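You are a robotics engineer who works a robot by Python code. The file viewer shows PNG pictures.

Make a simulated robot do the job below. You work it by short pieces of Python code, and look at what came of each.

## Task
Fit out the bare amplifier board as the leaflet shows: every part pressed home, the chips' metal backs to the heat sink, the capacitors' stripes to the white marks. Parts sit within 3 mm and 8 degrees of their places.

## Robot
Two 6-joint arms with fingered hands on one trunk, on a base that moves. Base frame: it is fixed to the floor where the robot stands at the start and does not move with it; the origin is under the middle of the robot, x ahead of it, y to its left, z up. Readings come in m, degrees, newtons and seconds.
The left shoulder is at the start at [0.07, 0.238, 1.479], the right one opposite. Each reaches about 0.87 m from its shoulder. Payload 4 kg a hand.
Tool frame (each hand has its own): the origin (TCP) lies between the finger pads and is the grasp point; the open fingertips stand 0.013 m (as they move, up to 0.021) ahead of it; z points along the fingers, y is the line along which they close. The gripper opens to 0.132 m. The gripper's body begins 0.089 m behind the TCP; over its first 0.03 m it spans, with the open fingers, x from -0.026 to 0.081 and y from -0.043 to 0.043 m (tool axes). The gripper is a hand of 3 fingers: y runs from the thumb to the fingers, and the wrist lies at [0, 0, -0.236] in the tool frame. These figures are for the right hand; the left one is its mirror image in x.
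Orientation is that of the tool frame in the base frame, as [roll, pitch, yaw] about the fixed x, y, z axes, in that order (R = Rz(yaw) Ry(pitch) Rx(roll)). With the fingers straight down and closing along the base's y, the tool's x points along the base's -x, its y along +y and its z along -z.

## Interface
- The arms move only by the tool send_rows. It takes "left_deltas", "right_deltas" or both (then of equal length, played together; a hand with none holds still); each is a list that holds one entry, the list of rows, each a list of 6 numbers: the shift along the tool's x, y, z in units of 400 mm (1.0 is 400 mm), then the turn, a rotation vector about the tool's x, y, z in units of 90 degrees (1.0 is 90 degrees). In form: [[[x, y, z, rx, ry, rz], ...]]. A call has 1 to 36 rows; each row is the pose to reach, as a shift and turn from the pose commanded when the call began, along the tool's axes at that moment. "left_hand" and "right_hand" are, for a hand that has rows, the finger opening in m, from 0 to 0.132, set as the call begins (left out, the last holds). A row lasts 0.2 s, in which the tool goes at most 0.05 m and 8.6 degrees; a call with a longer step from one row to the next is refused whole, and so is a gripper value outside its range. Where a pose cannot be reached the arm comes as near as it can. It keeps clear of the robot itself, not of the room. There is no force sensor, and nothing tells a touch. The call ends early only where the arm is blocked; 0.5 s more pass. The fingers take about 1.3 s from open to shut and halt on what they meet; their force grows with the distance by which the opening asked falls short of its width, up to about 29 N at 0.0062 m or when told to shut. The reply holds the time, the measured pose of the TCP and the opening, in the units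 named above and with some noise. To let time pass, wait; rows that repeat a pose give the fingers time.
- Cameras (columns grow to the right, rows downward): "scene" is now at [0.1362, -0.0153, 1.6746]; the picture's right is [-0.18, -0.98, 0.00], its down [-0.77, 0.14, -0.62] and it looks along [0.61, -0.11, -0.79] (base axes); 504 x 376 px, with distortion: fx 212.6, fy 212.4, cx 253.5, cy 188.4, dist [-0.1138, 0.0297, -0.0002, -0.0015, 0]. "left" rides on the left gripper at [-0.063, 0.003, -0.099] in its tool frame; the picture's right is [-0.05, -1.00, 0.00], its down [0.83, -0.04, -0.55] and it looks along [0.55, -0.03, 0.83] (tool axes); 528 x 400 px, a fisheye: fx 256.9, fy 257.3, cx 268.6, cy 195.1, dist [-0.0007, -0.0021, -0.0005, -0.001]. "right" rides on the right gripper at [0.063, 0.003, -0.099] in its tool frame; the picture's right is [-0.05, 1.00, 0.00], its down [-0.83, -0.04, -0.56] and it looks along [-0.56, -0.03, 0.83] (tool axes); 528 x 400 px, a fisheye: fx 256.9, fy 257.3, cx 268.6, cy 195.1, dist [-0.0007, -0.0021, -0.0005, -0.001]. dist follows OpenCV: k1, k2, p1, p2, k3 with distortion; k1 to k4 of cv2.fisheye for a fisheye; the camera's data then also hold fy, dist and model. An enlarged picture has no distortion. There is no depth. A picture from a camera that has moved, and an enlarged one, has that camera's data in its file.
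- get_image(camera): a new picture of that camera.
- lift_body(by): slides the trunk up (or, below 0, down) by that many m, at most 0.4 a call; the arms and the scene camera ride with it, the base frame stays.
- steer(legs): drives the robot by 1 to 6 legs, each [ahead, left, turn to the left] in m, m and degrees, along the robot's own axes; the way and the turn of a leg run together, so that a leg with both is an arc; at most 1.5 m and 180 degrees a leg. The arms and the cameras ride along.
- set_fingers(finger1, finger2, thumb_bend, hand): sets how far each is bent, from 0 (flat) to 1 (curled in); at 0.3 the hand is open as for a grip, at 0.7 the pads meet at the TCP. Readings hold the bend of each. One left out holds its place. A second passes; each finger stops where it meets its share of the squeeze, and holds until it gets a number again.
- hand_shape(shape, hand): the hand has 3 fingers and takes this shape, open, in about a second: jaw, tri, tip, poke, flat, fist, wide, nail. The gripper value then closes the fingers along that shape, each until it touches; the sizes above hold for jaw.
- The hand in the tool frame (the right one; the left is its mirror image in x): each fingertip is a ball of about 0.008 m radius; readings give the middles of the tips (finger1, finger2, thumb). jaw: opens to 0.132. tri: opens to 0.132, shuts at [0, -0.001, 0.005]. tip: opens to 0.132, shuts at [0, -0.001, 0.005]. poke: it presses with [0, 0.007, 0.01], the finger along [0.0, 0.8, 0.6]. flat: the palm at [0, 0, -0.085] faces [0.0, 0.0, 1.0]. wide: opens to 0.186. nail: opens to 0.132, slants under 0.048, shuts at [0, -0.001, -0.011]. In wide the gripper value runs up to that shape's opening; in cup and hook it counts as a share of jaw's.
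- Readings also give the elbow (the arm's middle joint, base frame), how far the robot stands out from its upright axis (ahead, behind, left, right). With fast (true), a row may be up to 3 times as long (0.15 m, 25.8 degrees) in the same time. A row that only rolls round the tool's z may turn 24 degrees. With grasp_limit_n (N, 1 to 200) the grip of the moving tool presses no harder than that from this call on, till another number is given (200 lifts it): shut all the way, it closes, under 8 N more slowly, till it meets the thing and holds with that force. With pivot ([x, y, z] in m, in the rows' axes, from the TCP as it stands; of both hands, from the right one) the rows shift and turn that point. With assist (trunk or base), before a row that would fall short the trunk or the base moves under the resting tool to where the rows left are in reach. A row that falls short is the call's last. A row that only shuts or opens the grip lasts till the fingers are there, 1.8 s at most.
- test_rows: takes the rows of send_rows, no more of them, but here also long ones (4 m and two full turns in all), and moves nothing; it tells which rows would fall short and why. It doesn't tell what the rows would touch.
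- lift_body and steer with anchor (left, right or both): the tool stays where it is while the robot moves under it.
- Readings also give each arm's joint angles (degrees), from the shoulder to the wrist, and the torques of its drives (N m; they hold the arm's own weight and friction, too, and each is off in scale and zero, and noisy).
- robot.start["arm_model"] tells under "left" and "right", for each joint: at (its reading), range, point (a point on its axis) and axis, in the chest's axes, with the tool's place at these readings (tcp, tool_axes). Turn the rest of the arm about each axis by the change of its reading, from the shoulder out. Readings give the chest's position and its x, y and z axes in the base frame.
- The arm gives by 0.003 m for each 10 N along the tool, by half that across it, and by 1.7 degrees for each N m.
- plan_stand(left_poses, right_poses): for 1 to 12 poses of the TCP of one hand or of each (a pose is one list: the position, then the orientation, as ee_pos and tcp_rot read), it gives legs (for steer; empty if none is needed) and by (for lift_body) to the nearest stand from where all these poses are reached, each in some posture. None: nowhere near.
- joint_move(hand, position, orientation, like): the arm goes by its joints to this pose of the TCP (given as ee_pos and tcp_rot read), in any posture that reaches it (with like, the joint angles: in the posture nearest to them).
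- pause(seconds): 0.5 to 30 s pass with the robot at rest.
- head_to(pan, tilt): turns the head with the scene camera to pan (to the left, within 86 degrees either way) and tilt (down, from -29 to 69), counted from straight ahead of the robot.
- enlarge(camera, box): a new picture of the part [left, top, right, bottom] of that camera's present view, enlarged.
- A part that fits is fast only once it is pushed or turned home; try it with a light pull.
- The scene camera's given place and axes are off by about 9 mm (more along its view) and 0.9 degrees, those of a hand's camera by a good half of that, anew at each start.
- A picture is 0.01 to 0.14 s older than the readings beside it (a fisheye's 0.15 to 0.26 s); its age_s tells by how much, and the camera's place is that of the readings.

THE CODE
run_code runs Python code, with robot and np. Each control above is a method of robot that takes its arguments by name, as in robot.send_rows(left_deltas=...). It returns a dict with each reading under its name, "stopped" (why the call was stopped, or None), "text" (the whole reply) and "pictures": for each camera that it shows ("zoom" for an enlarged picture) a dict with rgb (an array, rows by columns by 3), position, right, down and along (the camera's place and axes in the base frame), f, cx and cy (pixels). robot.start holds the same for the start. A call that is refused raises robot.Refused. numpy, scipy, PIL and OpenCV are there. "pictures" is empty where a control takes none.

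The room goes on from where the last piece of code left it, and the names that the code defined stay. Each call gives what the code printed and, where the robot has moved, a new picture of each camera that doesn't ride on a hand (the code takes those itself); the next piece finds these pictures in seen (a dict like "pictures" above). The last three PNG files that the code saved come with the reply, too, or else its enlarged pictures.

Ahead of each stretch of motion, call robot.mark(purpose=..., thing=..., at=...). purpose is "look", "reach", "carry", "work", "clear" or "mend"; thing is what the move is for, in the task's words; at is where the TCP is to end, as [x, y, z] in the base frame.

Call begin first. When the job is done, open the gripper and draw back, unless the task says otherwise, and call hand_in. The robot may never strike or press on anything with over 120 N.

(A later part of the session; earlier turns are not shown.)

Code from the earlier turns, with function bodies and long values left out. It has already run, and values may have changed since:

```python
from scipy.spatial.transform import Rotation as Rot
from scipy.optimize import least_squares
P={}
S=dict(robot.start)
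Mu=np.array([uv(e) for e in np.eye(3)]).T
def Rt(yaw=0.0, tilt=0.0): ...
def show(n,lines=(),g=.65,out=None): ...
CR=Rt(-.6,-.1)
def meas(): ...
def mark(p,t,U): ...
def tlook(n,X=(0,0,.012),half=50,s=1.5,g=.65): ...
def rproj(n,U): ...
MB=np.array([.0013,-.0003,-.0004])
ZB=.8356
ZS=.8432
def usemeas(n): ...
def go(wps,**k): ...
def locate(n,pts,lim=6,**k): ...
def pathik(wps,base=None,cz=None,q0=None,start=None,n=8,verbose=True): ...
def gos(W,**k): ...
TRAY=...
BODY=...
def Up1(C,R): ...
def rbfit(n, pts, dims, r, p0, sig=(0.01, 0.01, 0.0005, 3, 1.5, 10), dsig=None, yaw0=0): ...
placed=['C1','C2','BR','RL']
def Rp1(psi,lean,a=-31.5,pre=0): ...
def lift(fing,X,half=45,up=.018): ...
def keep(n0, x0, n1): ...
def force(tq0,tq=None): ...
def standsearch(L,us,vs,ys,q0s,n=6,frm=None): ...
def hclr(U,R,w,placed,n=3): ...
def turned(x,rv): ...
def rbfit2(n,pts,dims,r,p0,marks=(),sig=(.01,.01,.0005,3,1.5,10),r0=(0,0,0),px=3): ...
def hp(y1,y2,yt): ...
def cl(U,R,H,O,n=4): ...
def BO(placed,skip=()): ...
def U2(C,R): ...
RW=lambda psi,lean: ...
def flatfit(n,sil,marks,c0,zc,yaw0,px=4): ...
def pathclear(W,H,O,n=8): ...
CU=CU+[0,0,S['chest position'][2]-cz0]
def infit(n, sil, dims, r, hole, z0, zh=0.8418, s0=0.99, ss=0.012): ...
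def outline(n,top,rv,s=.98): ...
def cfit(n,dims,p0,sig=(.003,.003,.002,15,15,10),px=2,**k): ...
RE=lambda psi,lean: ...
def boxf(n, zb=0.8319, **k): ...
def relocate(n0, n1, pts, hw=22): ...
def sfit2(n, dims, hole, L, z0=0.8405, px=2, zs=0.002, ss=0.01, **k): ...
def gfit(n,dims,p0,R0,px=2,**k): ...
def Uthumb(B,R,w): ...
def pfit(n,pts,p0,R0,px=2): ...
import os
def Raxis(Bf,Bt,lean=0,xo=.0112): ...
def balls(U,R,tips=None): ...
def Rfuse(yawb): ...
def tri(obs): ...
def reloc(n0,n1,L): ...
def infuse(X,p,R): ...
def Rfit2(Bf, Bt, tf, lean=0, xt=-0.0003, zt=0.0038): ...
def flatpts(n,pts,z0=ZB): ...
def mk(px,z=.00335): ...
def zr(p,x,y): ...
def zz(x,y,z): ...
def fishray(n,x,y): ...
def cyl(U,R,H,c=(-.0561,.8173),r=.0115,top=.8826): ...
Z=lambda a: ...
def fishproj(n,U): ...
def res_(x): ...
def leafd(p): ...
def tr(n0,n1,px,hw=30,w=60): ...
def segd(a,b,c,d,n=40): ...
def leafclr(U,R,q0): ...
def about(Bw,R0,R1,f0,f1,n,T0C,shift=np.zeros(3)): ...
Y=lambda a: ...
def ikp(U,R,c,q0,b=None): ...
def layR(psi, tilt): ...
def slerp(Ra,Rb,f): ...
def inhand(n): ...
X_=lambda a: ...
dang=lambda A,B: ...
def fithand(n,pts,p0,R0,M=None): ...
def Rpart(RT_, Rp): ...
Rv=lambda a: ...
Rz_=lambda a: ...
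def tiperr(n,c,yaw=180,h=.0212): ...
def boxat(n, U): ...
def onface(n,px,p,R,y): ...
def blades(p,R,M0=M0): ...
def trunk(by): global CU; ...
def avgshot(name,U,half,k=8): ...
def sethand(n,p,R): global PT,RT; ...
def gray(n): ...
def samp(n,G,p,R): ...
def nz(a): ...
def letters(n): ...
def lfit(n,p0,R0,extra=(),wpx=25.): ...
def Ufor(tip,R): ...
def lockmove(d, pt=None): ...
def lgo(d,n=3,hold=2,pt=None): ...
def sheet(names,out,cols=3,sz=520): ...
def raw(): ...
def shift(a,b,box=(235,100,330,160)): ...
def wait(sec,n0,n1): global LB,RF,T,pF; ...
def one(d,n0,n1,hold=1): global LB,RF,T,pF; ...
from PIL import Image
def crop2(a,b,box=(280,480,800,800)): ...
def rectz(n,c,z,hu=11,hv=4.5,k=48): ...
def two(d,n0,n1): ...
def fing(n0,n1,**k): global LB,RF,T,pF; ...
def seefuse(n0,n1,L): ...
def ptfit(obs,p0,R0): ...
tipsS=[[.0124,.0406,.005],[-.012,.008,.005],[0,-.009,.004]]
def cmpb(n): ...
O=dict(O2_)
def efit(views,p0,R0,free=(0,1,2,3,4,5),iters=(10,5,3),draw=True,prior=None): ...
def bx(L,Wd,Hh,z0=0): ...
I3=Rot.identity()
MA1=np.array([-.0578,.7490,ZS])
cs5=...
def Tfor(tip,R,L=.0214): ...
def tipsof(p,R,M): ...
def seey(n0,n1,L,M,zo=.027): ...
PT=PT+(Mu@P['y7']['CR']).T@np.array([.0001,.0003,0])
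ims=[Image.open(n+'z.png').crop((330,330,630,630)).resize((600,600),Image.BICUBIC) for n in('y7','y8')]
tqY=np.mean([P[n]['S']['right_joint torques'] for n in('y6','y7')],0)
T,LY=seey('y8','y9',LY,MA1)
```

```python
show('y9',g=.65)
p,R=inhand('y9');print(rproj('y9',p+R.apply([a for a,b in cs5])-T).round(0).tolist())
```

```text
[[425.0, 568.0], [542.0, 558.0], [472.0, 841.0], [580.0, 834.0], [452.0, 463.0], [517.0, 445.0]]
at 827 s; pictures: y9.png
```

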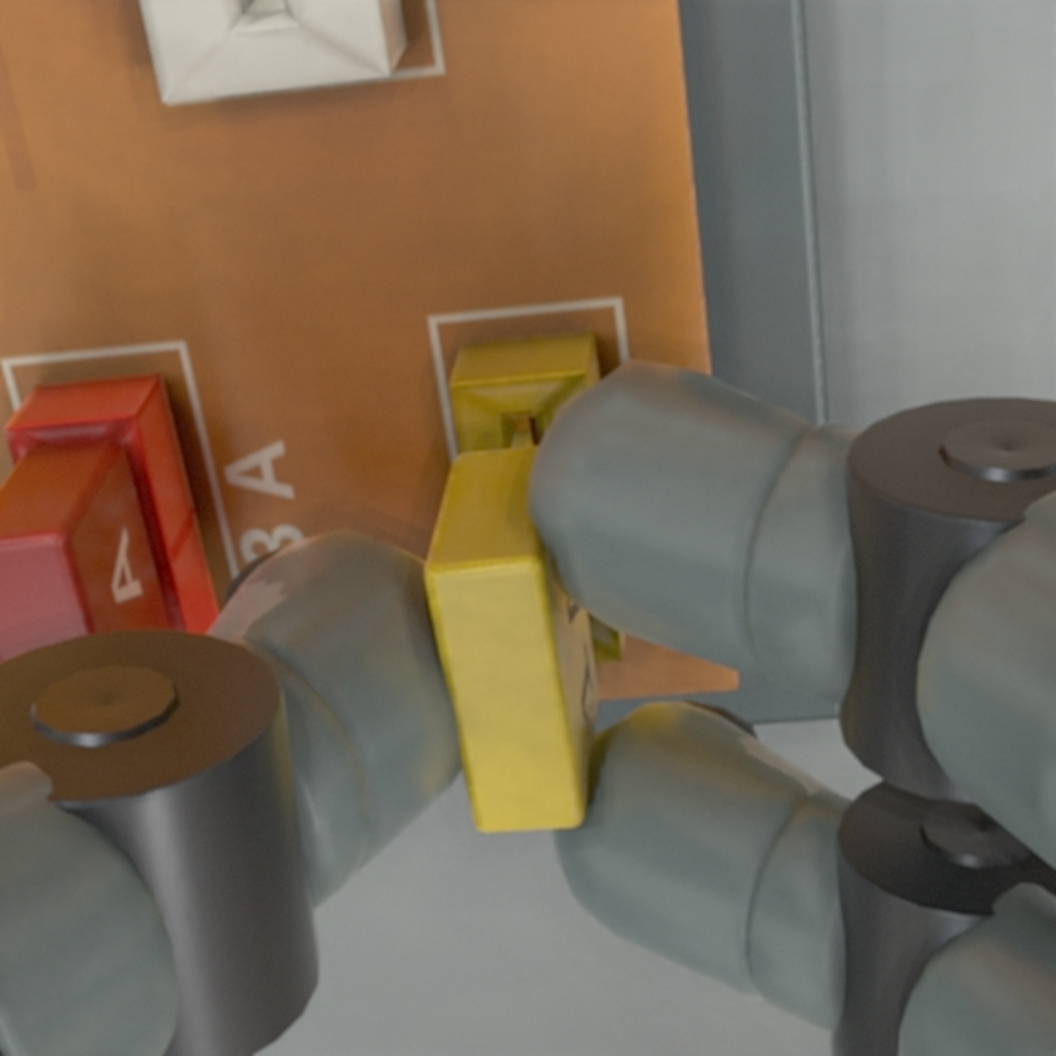

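```python
mark('work','yellow fuse',CU+[.001,0,-.008])
gos([CU+[.0013,0,-.0008],CU+[.0016,0,-.003]],n=3,blend=.0005,hold=1)
T,LY=seey('y9','y10',LY,MA1);os.remove('y10.png');print(S['right_joint torques'],force(tqY))
```

```text
cmd [-0.0587  0.7581  0.8598] meas-cmd mm [-3.9 -8.   2.7] ang [-4.08  3.55  0.01] w 0.0078 q [24.4, -4.9, 0.0, 58.4, -6.5, -80.0, -143.1] t 828.5
7 marks [(np.int64(431), np.int64(321)), (np.int64(619), np.int64(303)), (np.int64(182), np.int64(348)), (np.int64(441), np.int64(74)), (np.int64(160), np.int64(105)), (np.int64(392), np.int64(79)), (np.int64(451), np.int64(384))]
y10 TCP in board frame [-0.06    0.7483  0.8642] minus reading [ 1.3 -1.5  2.1] minus cmd [-1.2 -9.8  4.4] rms 1.9
near [6.05 0.46 0.12] far [-8.75  0.51  0.08] mid [-1.35  0.49  0.1 ] rot [ 0.2 -0.1 -0.2]
[8.99, -0.53, 0.16, 5.28, 0.1, 0.08, 0.0] [-0.1  0.8 -1.8]
at 828 s; pictures: scene, y10z.png, cmp.png
```

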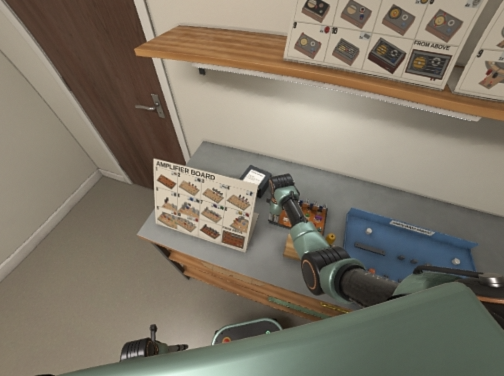

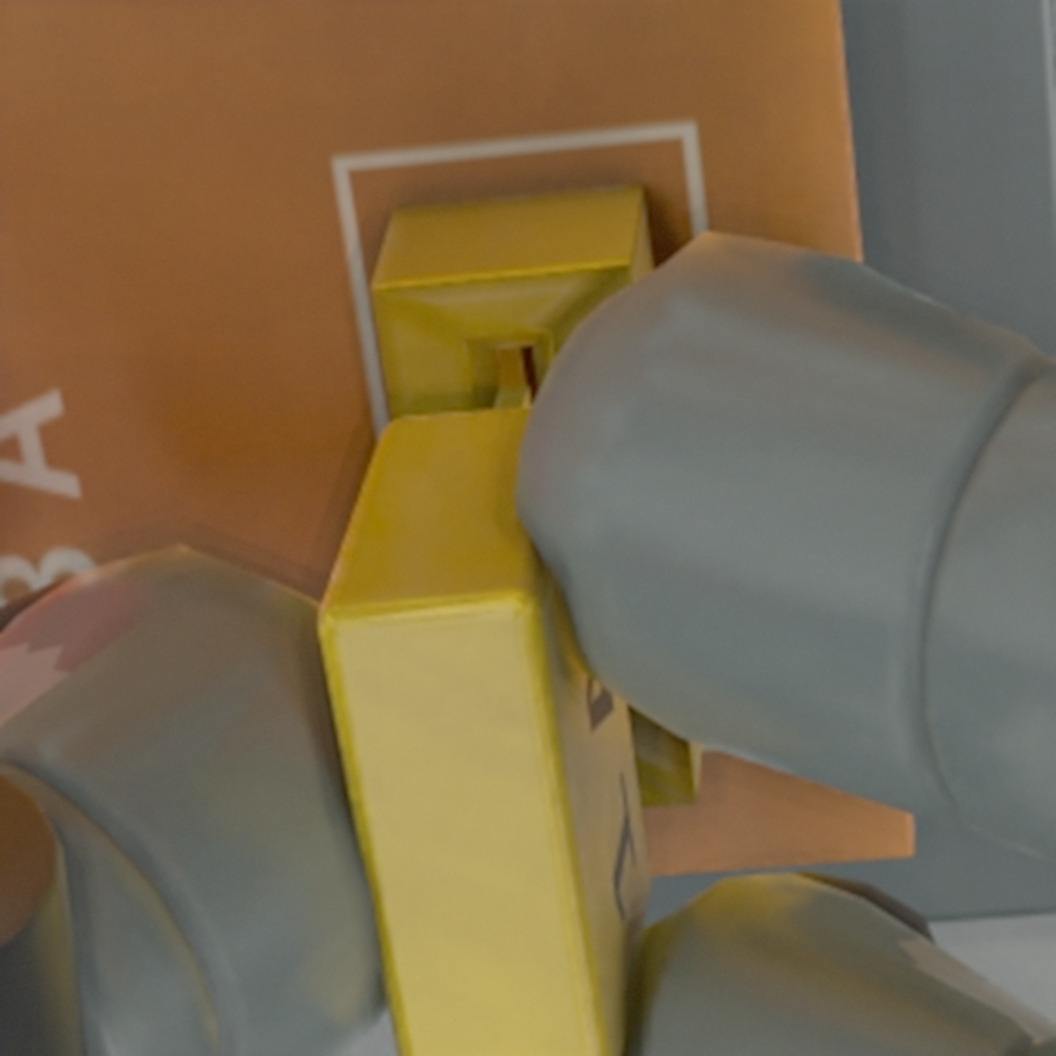

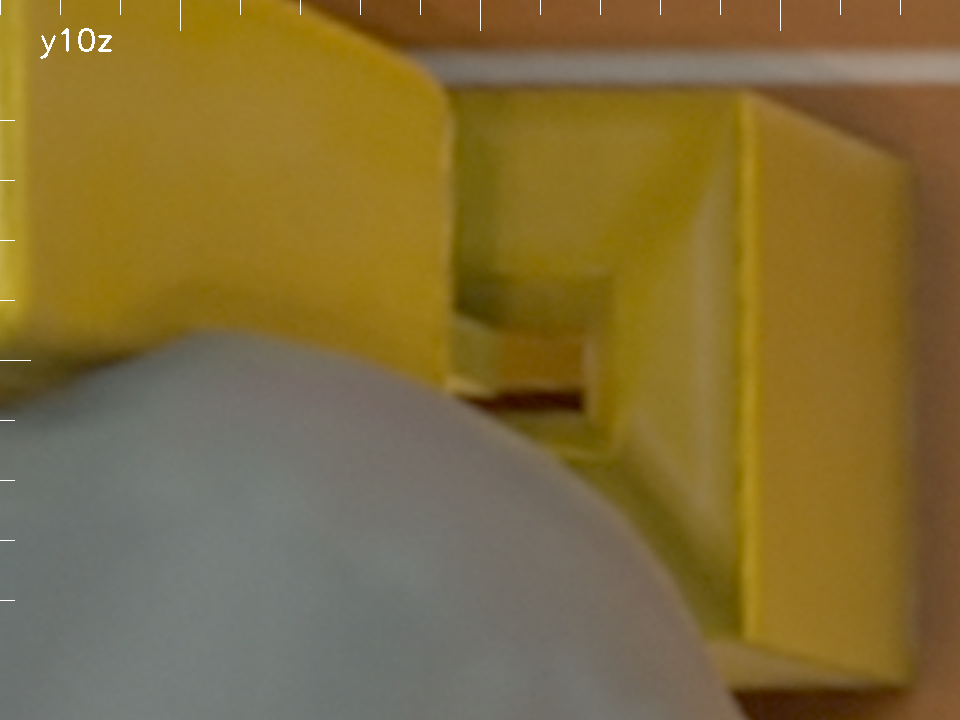

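```python
gos([CU+[.0006,-.0003,-.0003]],n=1,hold=2)
T,LY=seey('y10','y11',LY,MA1);os.remove('y11.png');print(S['right_joint torques'],force(tqY))
```

```text
cmd [-0.0581  0.7578  0.8595] meas-cmd mm [-3.2 -8.9  2.6] ang [-4.01  3.54  0.02] w 0.0078 q [24.1, -4.8, 0.0, 58.8, -6.5, -80.0, -143.2] t 829.3
7 marks [(np.int64(428), np.int64(337)), (np.int64(615), np.int64(319)), (np.int64(180), np.int64(364)), (np.int64(438), np.int64(92)), (np.int64(157), np.int64(123)), (np.int64(389), np.int64(97)), (np.int64(448), np.int64(400))]
y11 TCP in board frame [-0.059   0.7479  0.8639] minus reading [ 1.1 -0.6  2.3] minus cmd [-0.9 -9.9  4.4] rms 2.1
near [ 7.04  0.12 -0.19] far [-7.76  0.16 -0.22] mid [-0.36  0.14 -0.21] rot [ 0.2 -0.1 -0.1]
[8.6, 0.07, 0.26, 4.74, -0.04, -0.04, -0.01] [ 0.6  1.1 -2.9]
at 829 s; pictures: scene, y11z.png, cmp.png
```

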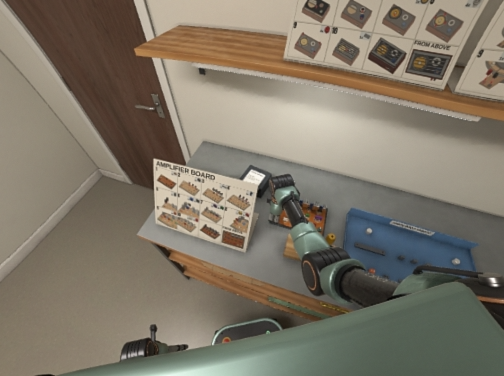

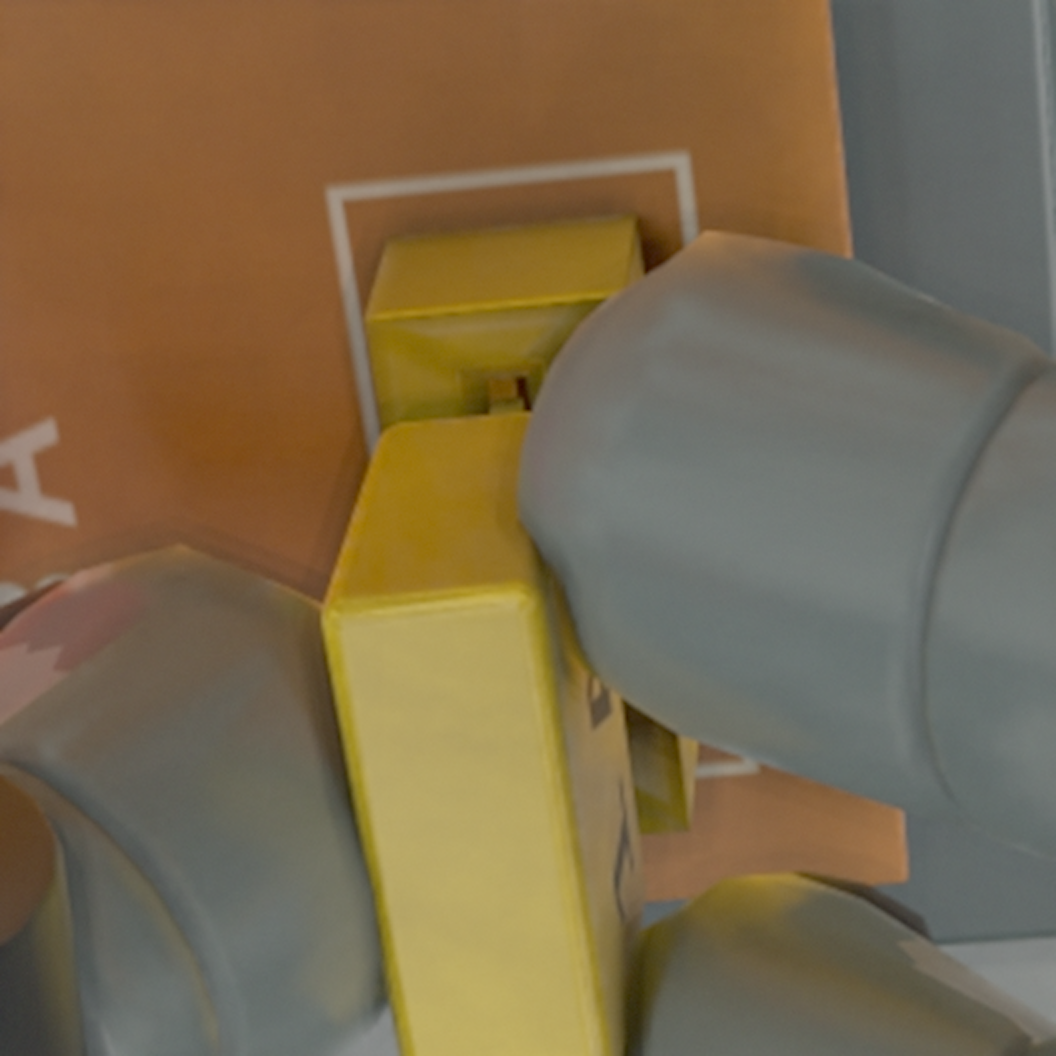

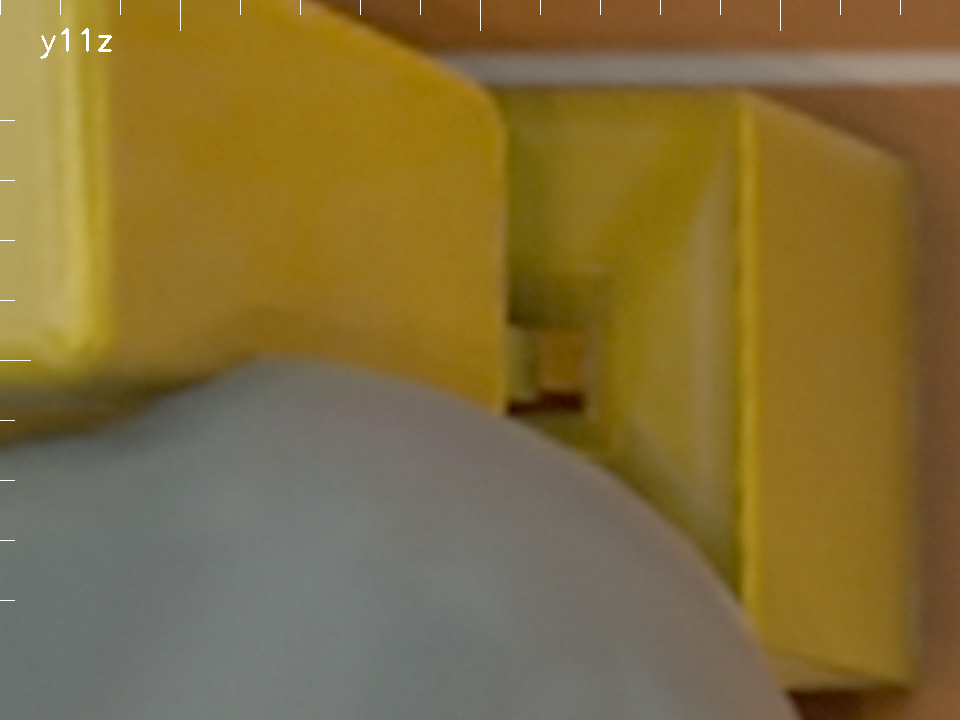

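```python
gos([CU+[.0007,-.0004,-.003]],n=3,hold=1)
T,LY=seey('y11','y12',LY,MA1);print(S['right_joint torques'],force(tqY))
```

```text
cmd [-0.0574  0.7574  0.8565] meas-cmd mm [-4.  -9.2  2.5] ang [-4.03  3.53 -0.08] w 0.0077 q [24.2, -4.8, 0.0, 58.1, -6.5, -79.4, -143.1] t 830.2
7 marks [(np.int64(417), np.int64(355)), (np.int64(606), np.int64(336)), (np.int64(166), np.int64(381)), (np.int64(426), np.int64(108)), (np.int64(141), np.int64(139)), (np.int64(376), np.int64(113)), (np.int64(437), np.int64(418))]
y12 TCP in board frame [-0.0588  0.7474  0.8615] minus reading [ 1.4 -0.5  2.9] minus cmd [ -1.3 -10.    5. ] rms 2.3
near [ 7.31 -0.39 -2.59] far [-7.49 -0.35 -2.65] mid [-0.09 -0.37 -2.62] rot [ 0.2 -0.2 -0.2]
[7.76, -0.15, 0.15, 4.11, -0.18, -0.09, 0.06] [ 0.4  0.9 -4.5]
at 830 s; pictures: scene, y12.png, y12z.png, cmp.png
```

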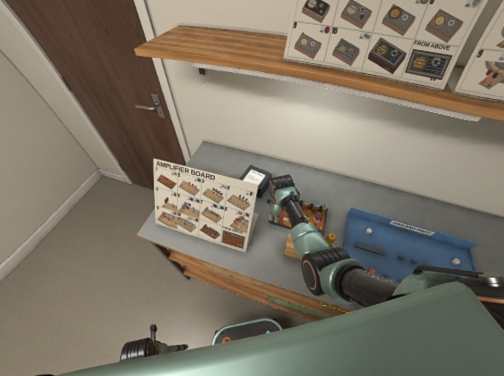

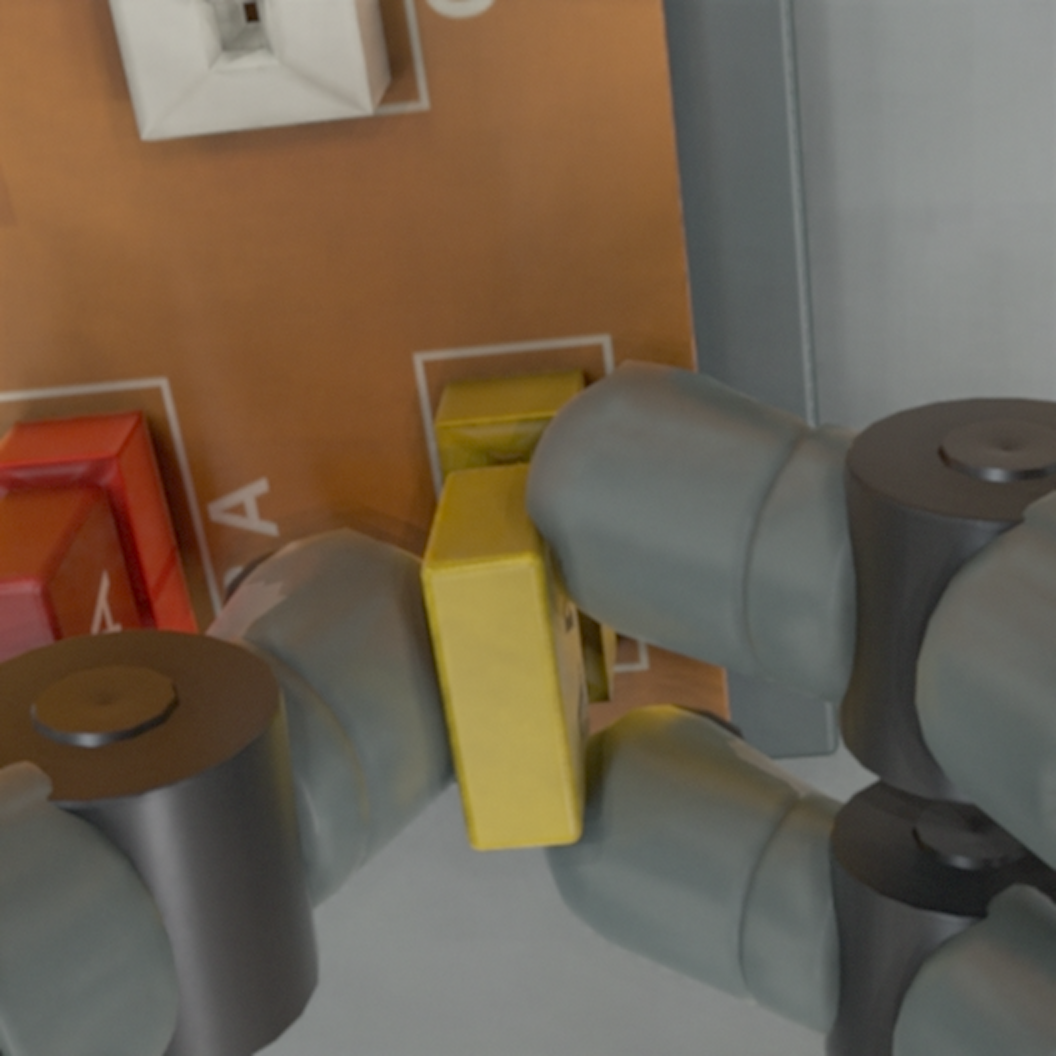

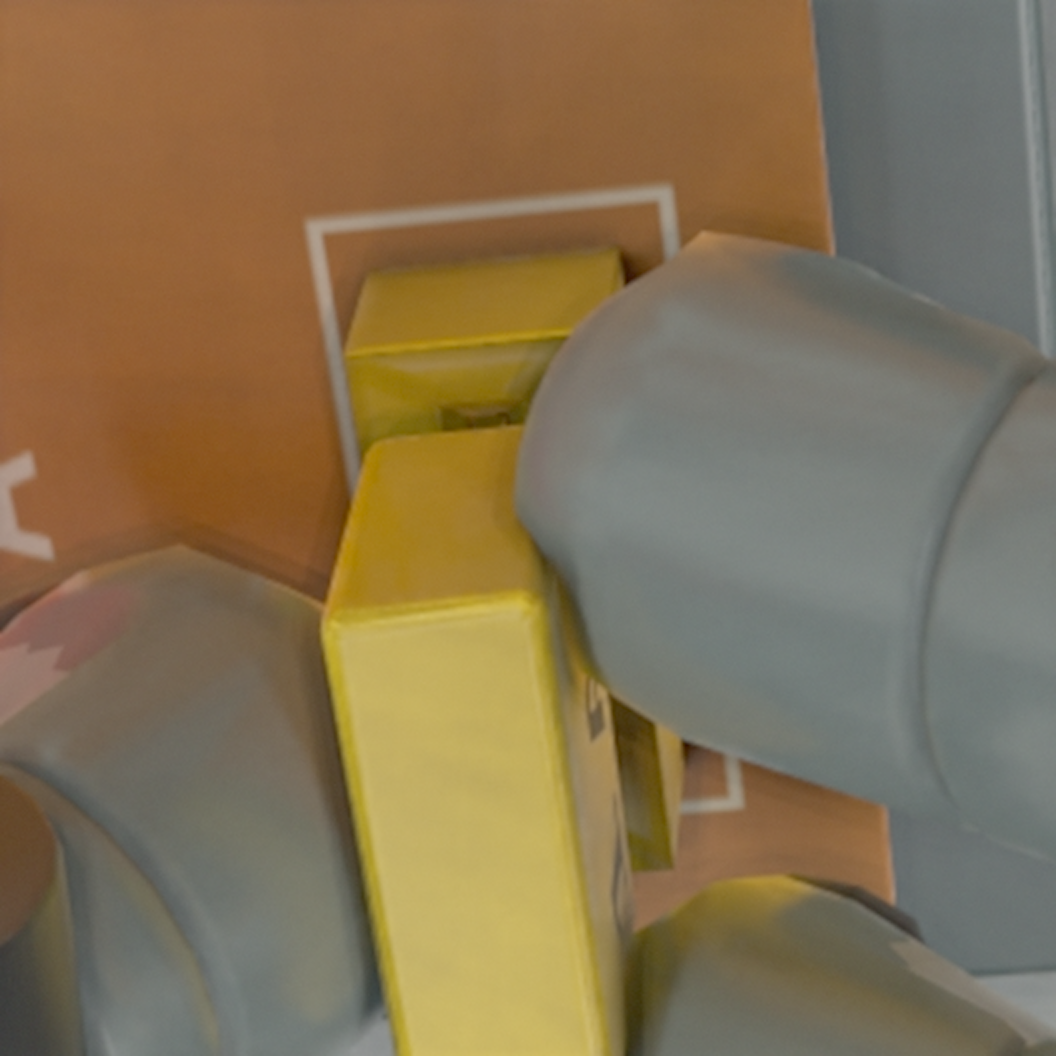

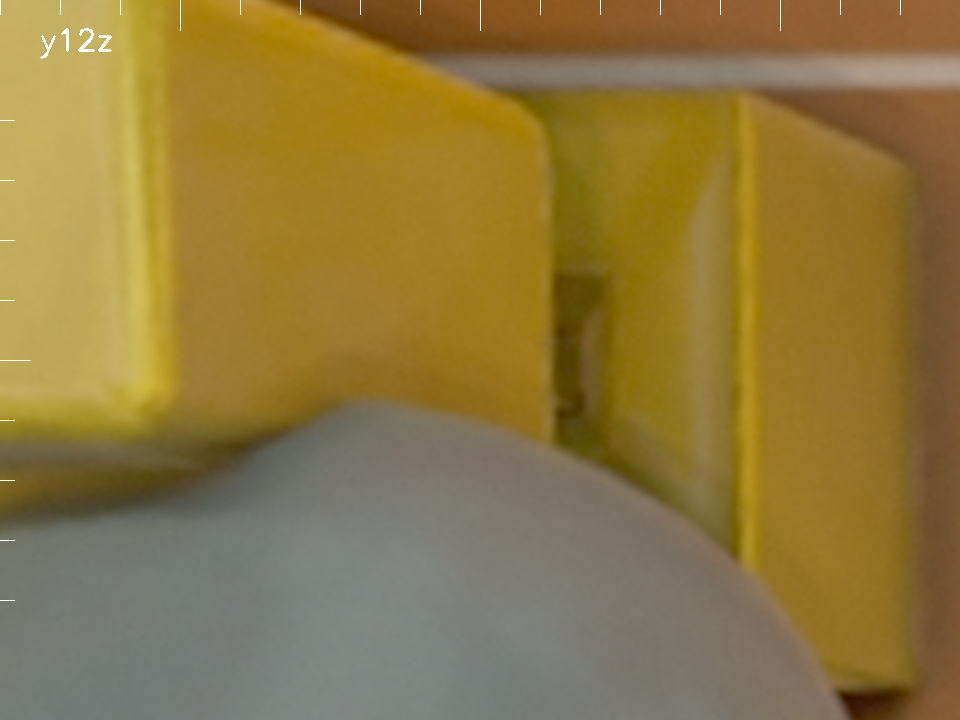

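```python
U0=CU.copy();OF2=np.array([.0003,-.010,.0025])
gos([U0+[-.0006,.0003,.0025]],n=1,hold=1,grip=.013,quiet=True)
gos([U0+[-.0006,.0003,.025]],n=3,hold=0,quiet=True)
bt=balls(np.zeros(3),P['y12']['CR'],tipsS)[2]
Tt=MA1+[0,0,.0335]-bt;print(Tt,Tt-OF2,CU)
gos([Tt-OF2],n=3,hold=2,grip=0.)
tlook('y13',X=(0,0,.028),half=60,s=2);usemeas('y13');T,LY=reloc('y12','y13',LY)
print(S['right_fingertips'],((balls(T,P['y13']['CR'])-MA1)*1000).round(1))
```

```text
[-0.0584  0.7398  0.8801] [-0.0587  0.7498  0.8776] [-0.058   0.7577  0.8815]
cmd [-0.0587  0.7498  0.8776] meas-cmd mm [-5.  -8.   1.8] ang [-4.07  3.51 -0.07] w 0.0 q [22.2, -5.7, 0.0, 64.5, -7.3, -83.9, -143.4] t 833.6
7 marks [(np.int64(349), np.int64(290)), (np.int64(518), np.int64(272)), (np.int64(124), np.int64(315)), (np.int64(353), np.int64(63)), (np.int64(98), np.int64(91)), (np.int64(305), np.int64(67)), (np.int64(368), np.int64(345))]
y13 TCP in board frame [-0.0604  0.7403  0.8806] minus reading [ 2.  -1.2  1.6] minus cmd [-1.7 -9.5  3. ] rms 2.7
[[0.0119, -0.0004, 0.0032], [-0.0121, 0.0008, 0.0024], [0.0, 0.0005, 0.0015]] [[  9.3  -9.   34.3]
 [-14.7  -8.5  35. ]
 [ -2.7  -9.1  35.9]]
at 835 s; pictures: scene, y13.png
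```

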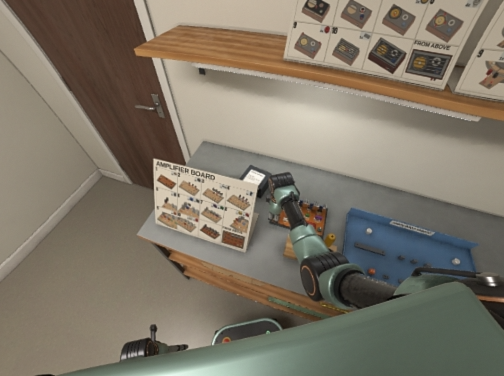

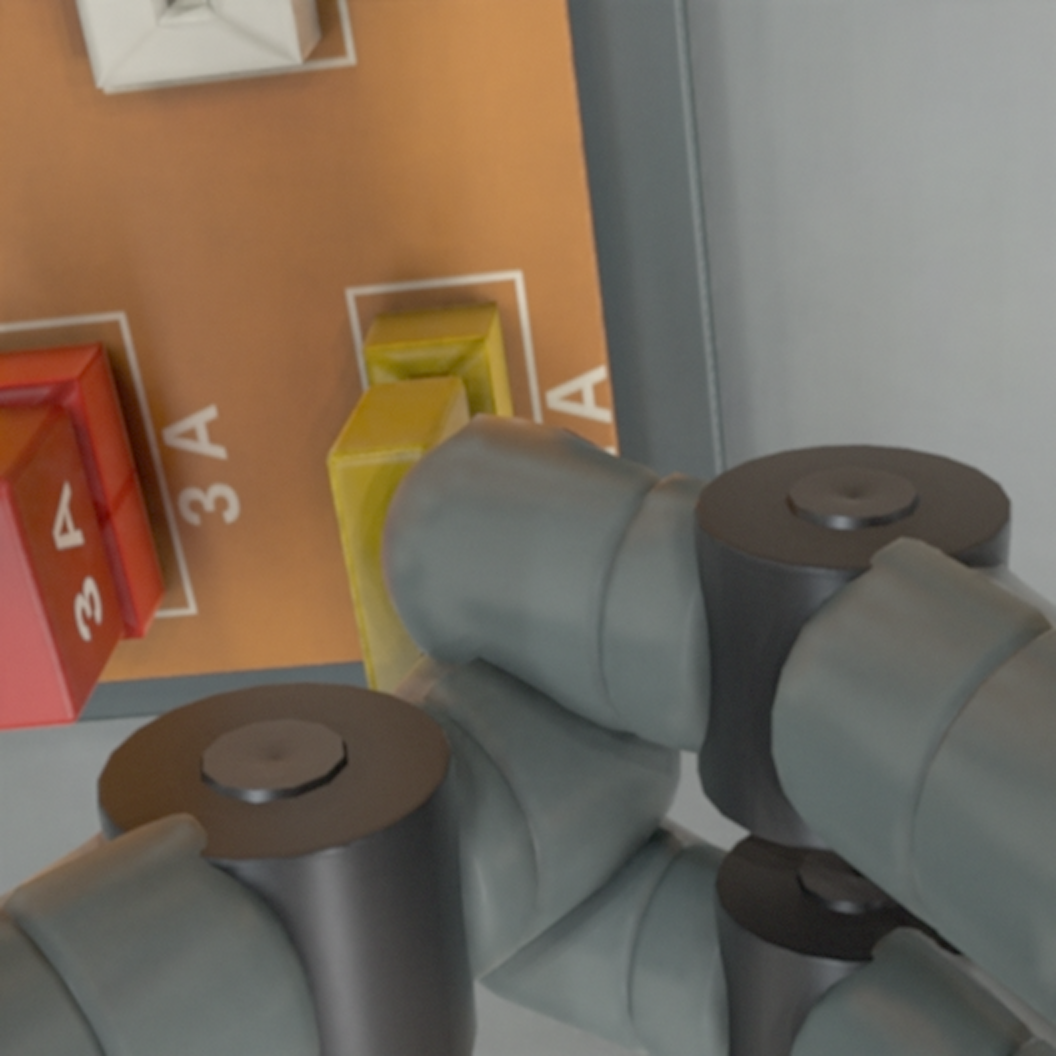

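```python
def pr(p,R):
    t=p+R.apply([0,0,-.0214])-MA1;return np.r_[t[:2]/.0003,R.as_rotvec()[2]/.02,R.as_rotvec()[1]/.06]*1.0
def pfit2(n,pts,p0,R0,prior,px=2.):
    X=np.array([a for a,b in pts]);I=np.array([b for a,b in pts],float);T=P[n]['T']
    def res(x):
        R=Rot.from_rotvec(x[3:])*R0;return np.r_[((rproj(n,x[:3]-T+R.apply(X))-I)/px).ravel(),prior(x[:3],R)]
    s=least_squares(res,np.r_[p0,0,0,0],x_scale=[.001]*3+[.02]*3);R=Rot.from_rotvec(s.x[3:])*R0;print(s.fun.round(1),s.x[:3].round(4),np.degrees(R.as_rotvec()).round(1));return s.x[:3],R
p,R=pfit2('y13',[((.00945,.0034,0),(327,460)),((.00945,.0034,-.01475),(369,384)),((.00945,-.0034,-.01475),(463,375))],MA1+[0,0,.02],I3,pr)
print((p-MA1)*1000,rproj('y13',p+R.apply([[-.006,.0034,0]])-T))
```

```text
[ 0.2  0.1 -0.3 -0.4 -0.2  0.3 -0.3 -0.5 -0.1  0.3] [-0.0574  0.7497  0.863 ] [-2.3  1.2 -0.1]
[ 0.3668  0.678  19.7898] [[366.9104 673.0464]]
at 835 s; pictures: none, as the robot has not moved
```

```python
U0=CU+[.0024,.0096,0]
gos([U0+[0,0,-.001],U0+[0,0,-.0055],U0+[.0005,-.0004,-.0105],U0+[.0018,-.0009,-.0155]],n=9,blend=.002,hold=1)
tlook('y14',X=(0,0,.022),half=60,s=2);usemeas('y14');T,LY=reloc('y13','y14',LY)
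print(S['right_fingertips'],((balls(T,P['y14']['CR'])-MA1)*1000).round(1),S['right_joint torques'],force(tqY))
```

```text
cmd [-0.0545  0.7585  0.8621] meas-cmd mm [-6.3 -4.4 12.5] ang [-3.99  4.47  0.28] w 0.0 q [24.0, -4.6, 0.0, 60.9, -6.5, -81.2, -143.5] t 839.6
6 marks [(np.int64(529), np.int64(282)), (np.int64(705), np.int64(265)), (np.int64(295), np.int64(307)), (np.int64(545), np.int64(50)), (np.int64(285), np.int64(78)), (np.int64(503), np.int64(53))]
y14 TCP in board frame [-0.0581  0.7531  0.8756] minus reading [ 1.5 -0.7  1.4] minus cmd [-3.5 -5.4 13.5] rms 1.9
[[0.0119, -0.0004, 0.0032], [-0.012, 0.0001, 0.0029], [0.0, 0.0005, 0.0015]] [[ 11.6   4.   29.2]
 [-12.2   5.1  29.6]
 [ -0.3   3.8  30.9]] [1.12, -2.32, 0.2, 0.09, 0.75, -1.58, 0.04] [  0.5  -5.7 -11.3]
at 840 s; pictures: scene, y14.png
```

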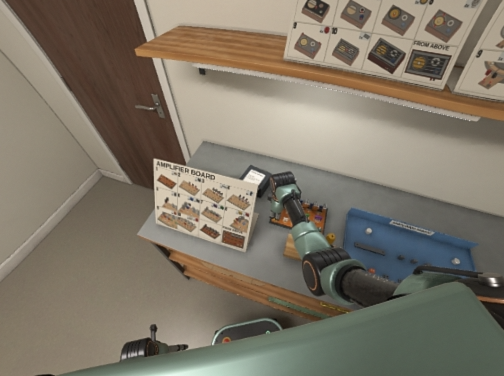

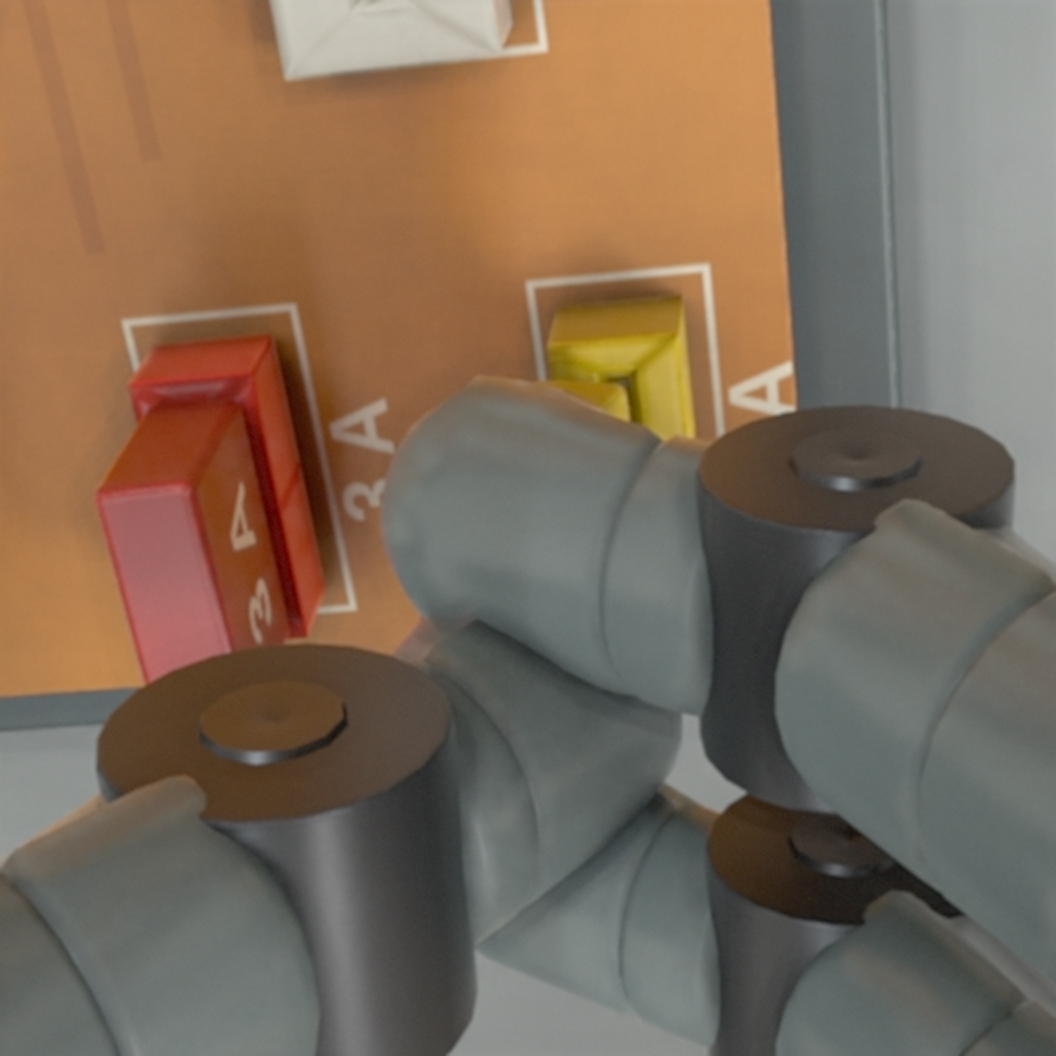

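```python
gos([CU+[0,-.0036,.0005]],n=3,hold=1)
tlook('y15',X=(0,0,.022),half=60,s=2);usemeas('y15');T,LY=reloc('y14','y15',LY)
print(S['right_fingertips'],((balls(T,P['y15']['CR'])-MA1)*1000).round(1),S['right_joint torques'],force(tqY))
```

```text
cmd [-0.0545  0.7549  0.8626] meas-cmd mm [-5.8 -7.   8.2] ang [-4.1   3.85  0.31] w 0.0 q [23.2, -4.7, 0.0, 61.5, -6.2, -81.4, -143.5] t 840.9
6 marks [(np.int64(427), np.int64(312)), (np.int64(605), np.int64(294)), (np.int64(191), np.int64(337)), (np.int64(437), np.int64(78)), (np.int64(170), np.int64(106)), (np.int64(390), np.int64(81))]
y15 TCP in board frame [-0.0579  0.7466  0.8718] minus reading [ 1.1 -1.   1.4] minus cmd [-3.4 -8.3  9.2] rms 1.5
[[0.012, -0.0018, 0.0032], [-0.012, 0.0001, 0.0029], [0.0, 0.0005, 0.0015]] [[ 12.   -1.3  25.5]
 [-12.1  -1.5  25.8]
 [ -0.2  -2.8  27.1]] [4.93, 1.74, 0.22, 2.44, -0.49, -0.74, 0.04] [ 3.7  0.1 -7.7]
at 841 s; pictures: scene, y15.png
```

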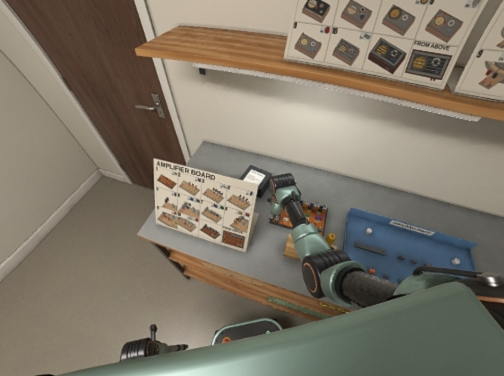

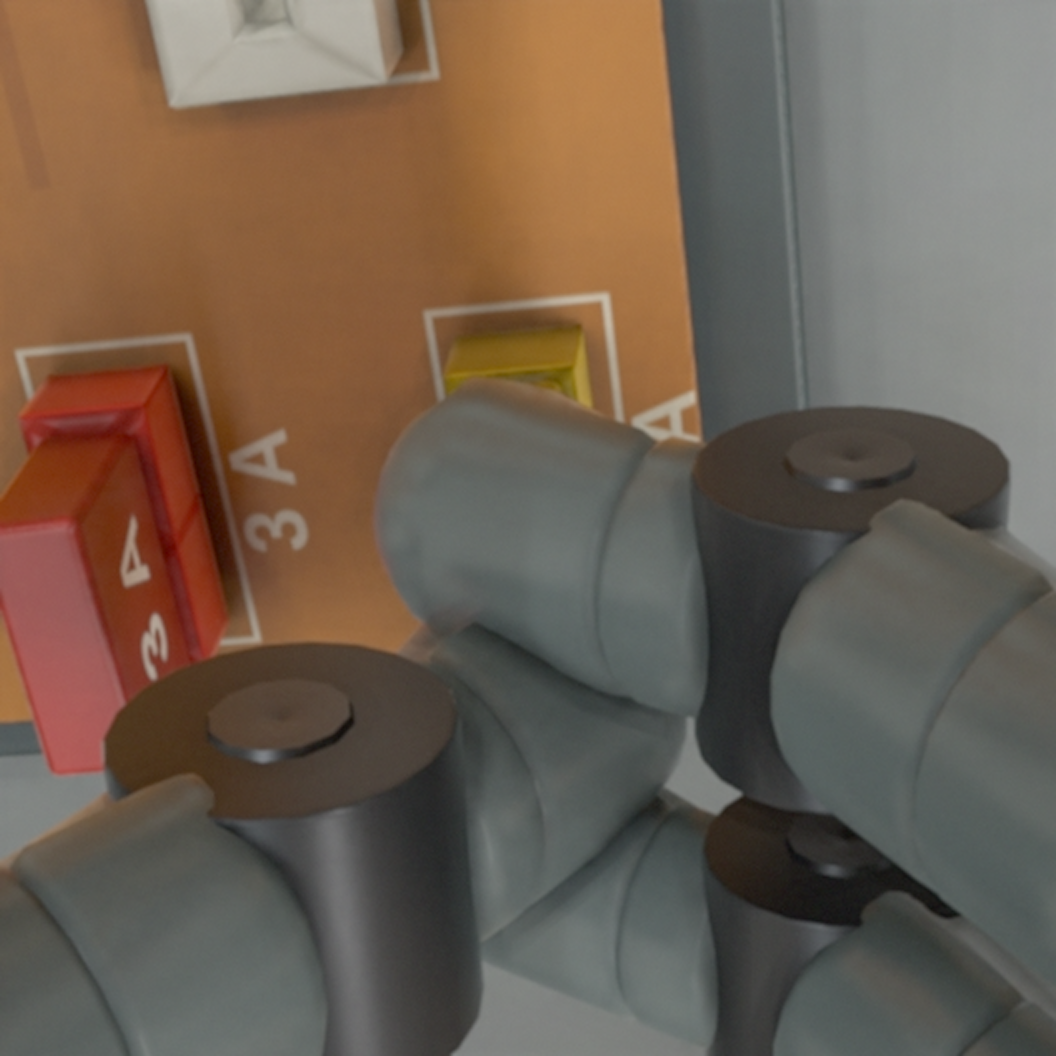

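```python
U1=CU.copy()
gos([U1+[.0006,-.0012,-.0075]],n=3,hold=1)
tlook('y16',X=(0,0,.022),half=60,s=2);usemeas('y16');T,LY=reloc('y15','y16',LY)
print(((balls(T,P['y16']['CR'])-MA1)*1000).round(1),S['right_joint torques'],force(tqY))
mark('clear','yellow fuse',U1+[.01,.01,.035])
gos([U1+[-.002,.001,.008],U1+[.0,.006,.022],U1+[.012,.014,.036]],n=6,hold=1)
tlook('y17',X=(0,.012,.055),half=60,s=2);usemeas('y17')
```

```text
cmd [-0.0539  0.7537  0.8551] meas-cmd mm [-7.2 -5.1 15.1] ang [-4.09  4.48  0.38] w 0.0 q [23.5, -4.7, 0.0, 60.7, -6.5, -80.5, -143.4] t 842.2
6 marks [(np.int64(442), np.int64(312)), (np.int64(621), np.int64(294)), (np.int64(206), np.int64(336)), (np.int64(453), np.int64(77)), (np.int64(185), np.int64(105)), (np.int64(406), np.int64(80))]
y16 TCP in board frame [-0.058   0.7474  0.8713] minus reading [ 1.9 -0.9  1.5] minus cmd [-4.  -6.3 16.2] rms 1.6
[[ 12.1  -1.7  24.2]
 [-12.1  -0.7  25.3]
 [ -1.1  -2.9  26.5]] [0.48, 0.3, 0.26, -1.13, 0.05, -0.22, 0.05] [ -0.2   1.7 -21. ]
cmd [-0.0425  0.7689  0.8986] meas-cmd mm [-3.8 -9.1  1.2] ang [-4.01  3.55 -0.13] w 0.0 q [23.0, -2.9, 0.0, 67.4, -4.6, -87.5, -144.9] t 844.1
at 844 s; pictures: scene, y16.png, y17.png
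```

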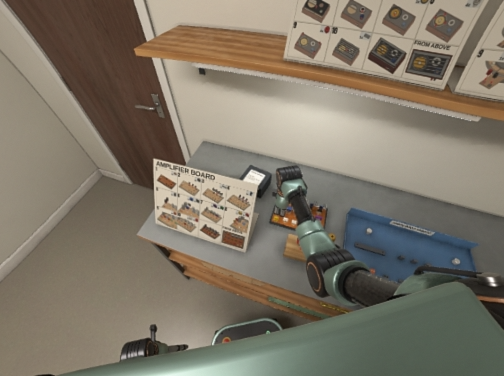

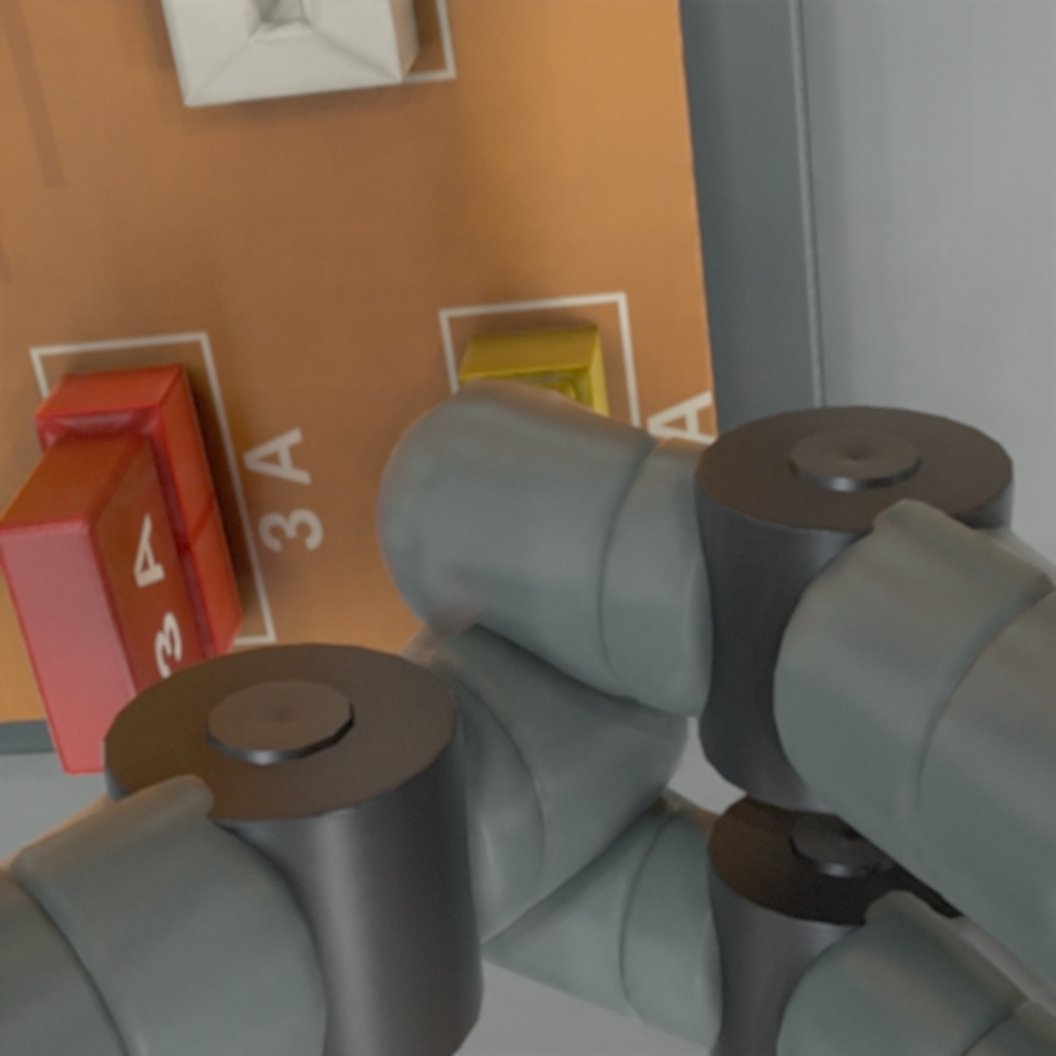

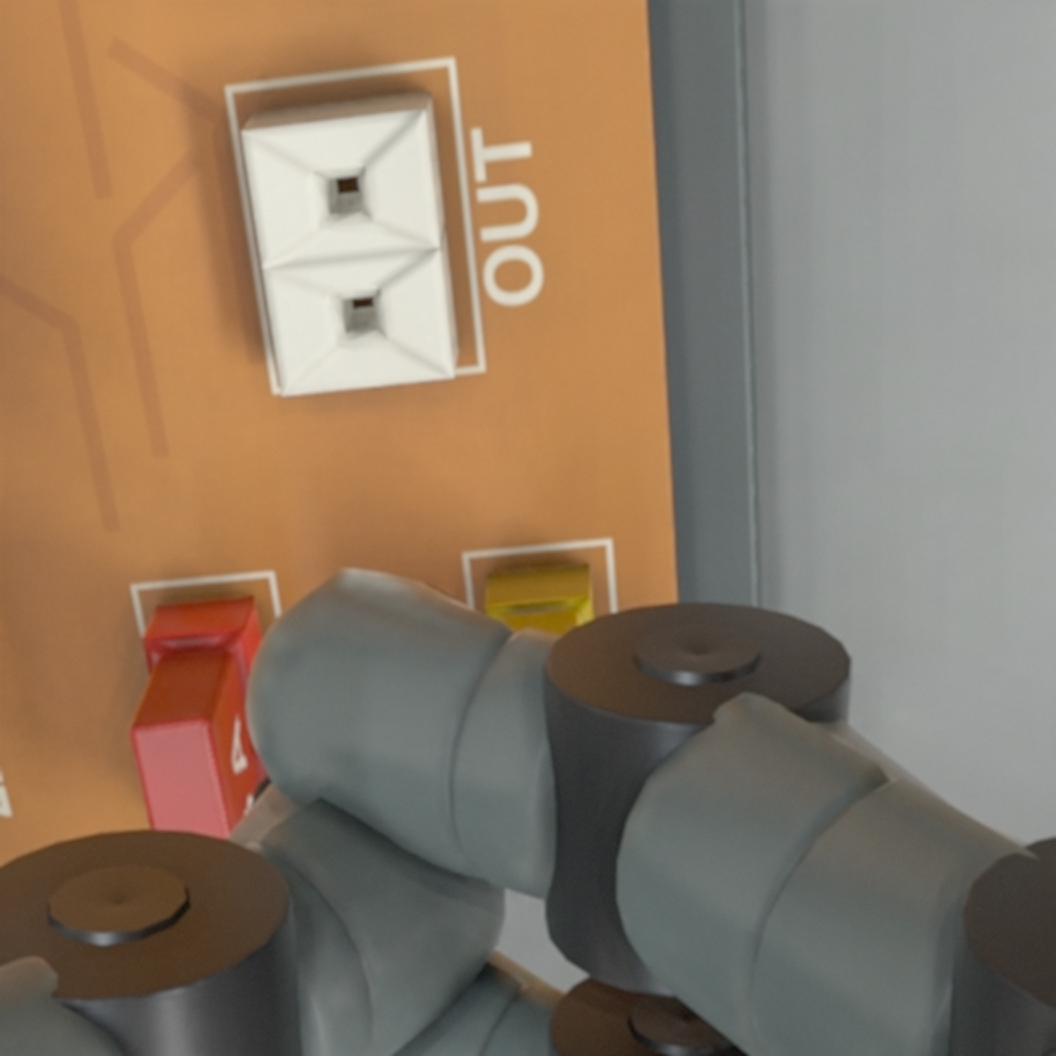

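```python
placed.append('A1');O['A1']=((-.0683,.7443,.8),(-.0472,.7535,.858))
L17=[((-.0455,.7552,ZB),(465,554)),((-.0455,.7422,ZB),(610,541)),((-.0455,.7726,ZB),(273,573)),((-.0455,.7851,ZB),(134,587)),((-.0293,.752,ZB),(484,371)),((-.0057,.752,ZB),(453,60)),((-.0057,.7697,ZB),(228,88)),((-.0275,.7682,ZS),(281,396)),((-.0275,.7539,ZS),(455,377)),((-.0075,.7682,ZS),(242,130)),((-.0075,.7539,ZS),(427,109))]
P['y17']['T']=meas()[0]+MB;T=locate('y17',L17);P['y17']['T']=T
tlook('y17z',X=(.027,.002,.058),half=28,s=2,g=1.3);usemeas('y17z');P['y17z']['T']=T;P['y17z']['CR']=P['y17']['CR']
MO1=np.array([-.0175,.761,ZS]);Image.fromarray(rectz('y17z',MO1,ZS,hu=11,hv=8,k=48)).save('cmp.png');os.remove('y17z.png')
OA=np.array([.3607,.6473,.849]);R0=Rt(0,0)
W=[(np.array([.03,.79,.94]),slerp(CR,R0,.3)),(np.array([.22,.785,.94]),R0),(OA+[-.01,.03,.05],R0),(OA+[0,.007,.022],R0)]
print(pathclear(W,np.vstack([hp(.021,.021,-.022),BODY]),{**O,**TRAY}));pathik(W,n=4);print(go(W,test=True,step=.04,blend=.04)[:100])
```

```text
y17 TCP in board frame [-0.0434  0.7591  0.8999] minus reading [ 1.6 -0.4  0.3] minus cmd [-0.8 -9.8  1.2] rms 1.7
[(10.8, 'oA:10.8#21'), (13.3, 'oA:13.3#21'), (16.5, 'oA:16.5#21')]
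 at [0.03 0.79 0.94] q [  22.    7.    0.   75.    6.  -96. -150.] err 0.0 clr 0.08 elbow [0.174 0.498 1.164]
 at [0.22  0.785 0.94 ] q [   6.   36.    0.   84.   36.  -92. -154.] err 0.0 clr 0.149 elbow [0.344 0.494 1.192]
 at [0.351 0.677 0.899] q [ -32.   62.    0.   95.   59.  -61. -145.] err 0.0 clr 0.179 elbow [0.483 0.443 1.303]
 at [0.361 0.654 0.871] q [ -34.   58.    0.   93.   56.  -58. -147.] err 0.0 clr 0.174 elbow [0.481 0.424 1.288]
 min [ -34.   -0.    0.   67.   -2.  -97. -154.] max [  24.   62.    0.   95.   59.  -58. -145.] maxstep 10.0 err 0.0 clr 0.07
every row is in reach
right fingertips at the last pose, as now bent (base frame): [[0.718, -0.191,
at 848 s; pictures: scene, cmp.png
```

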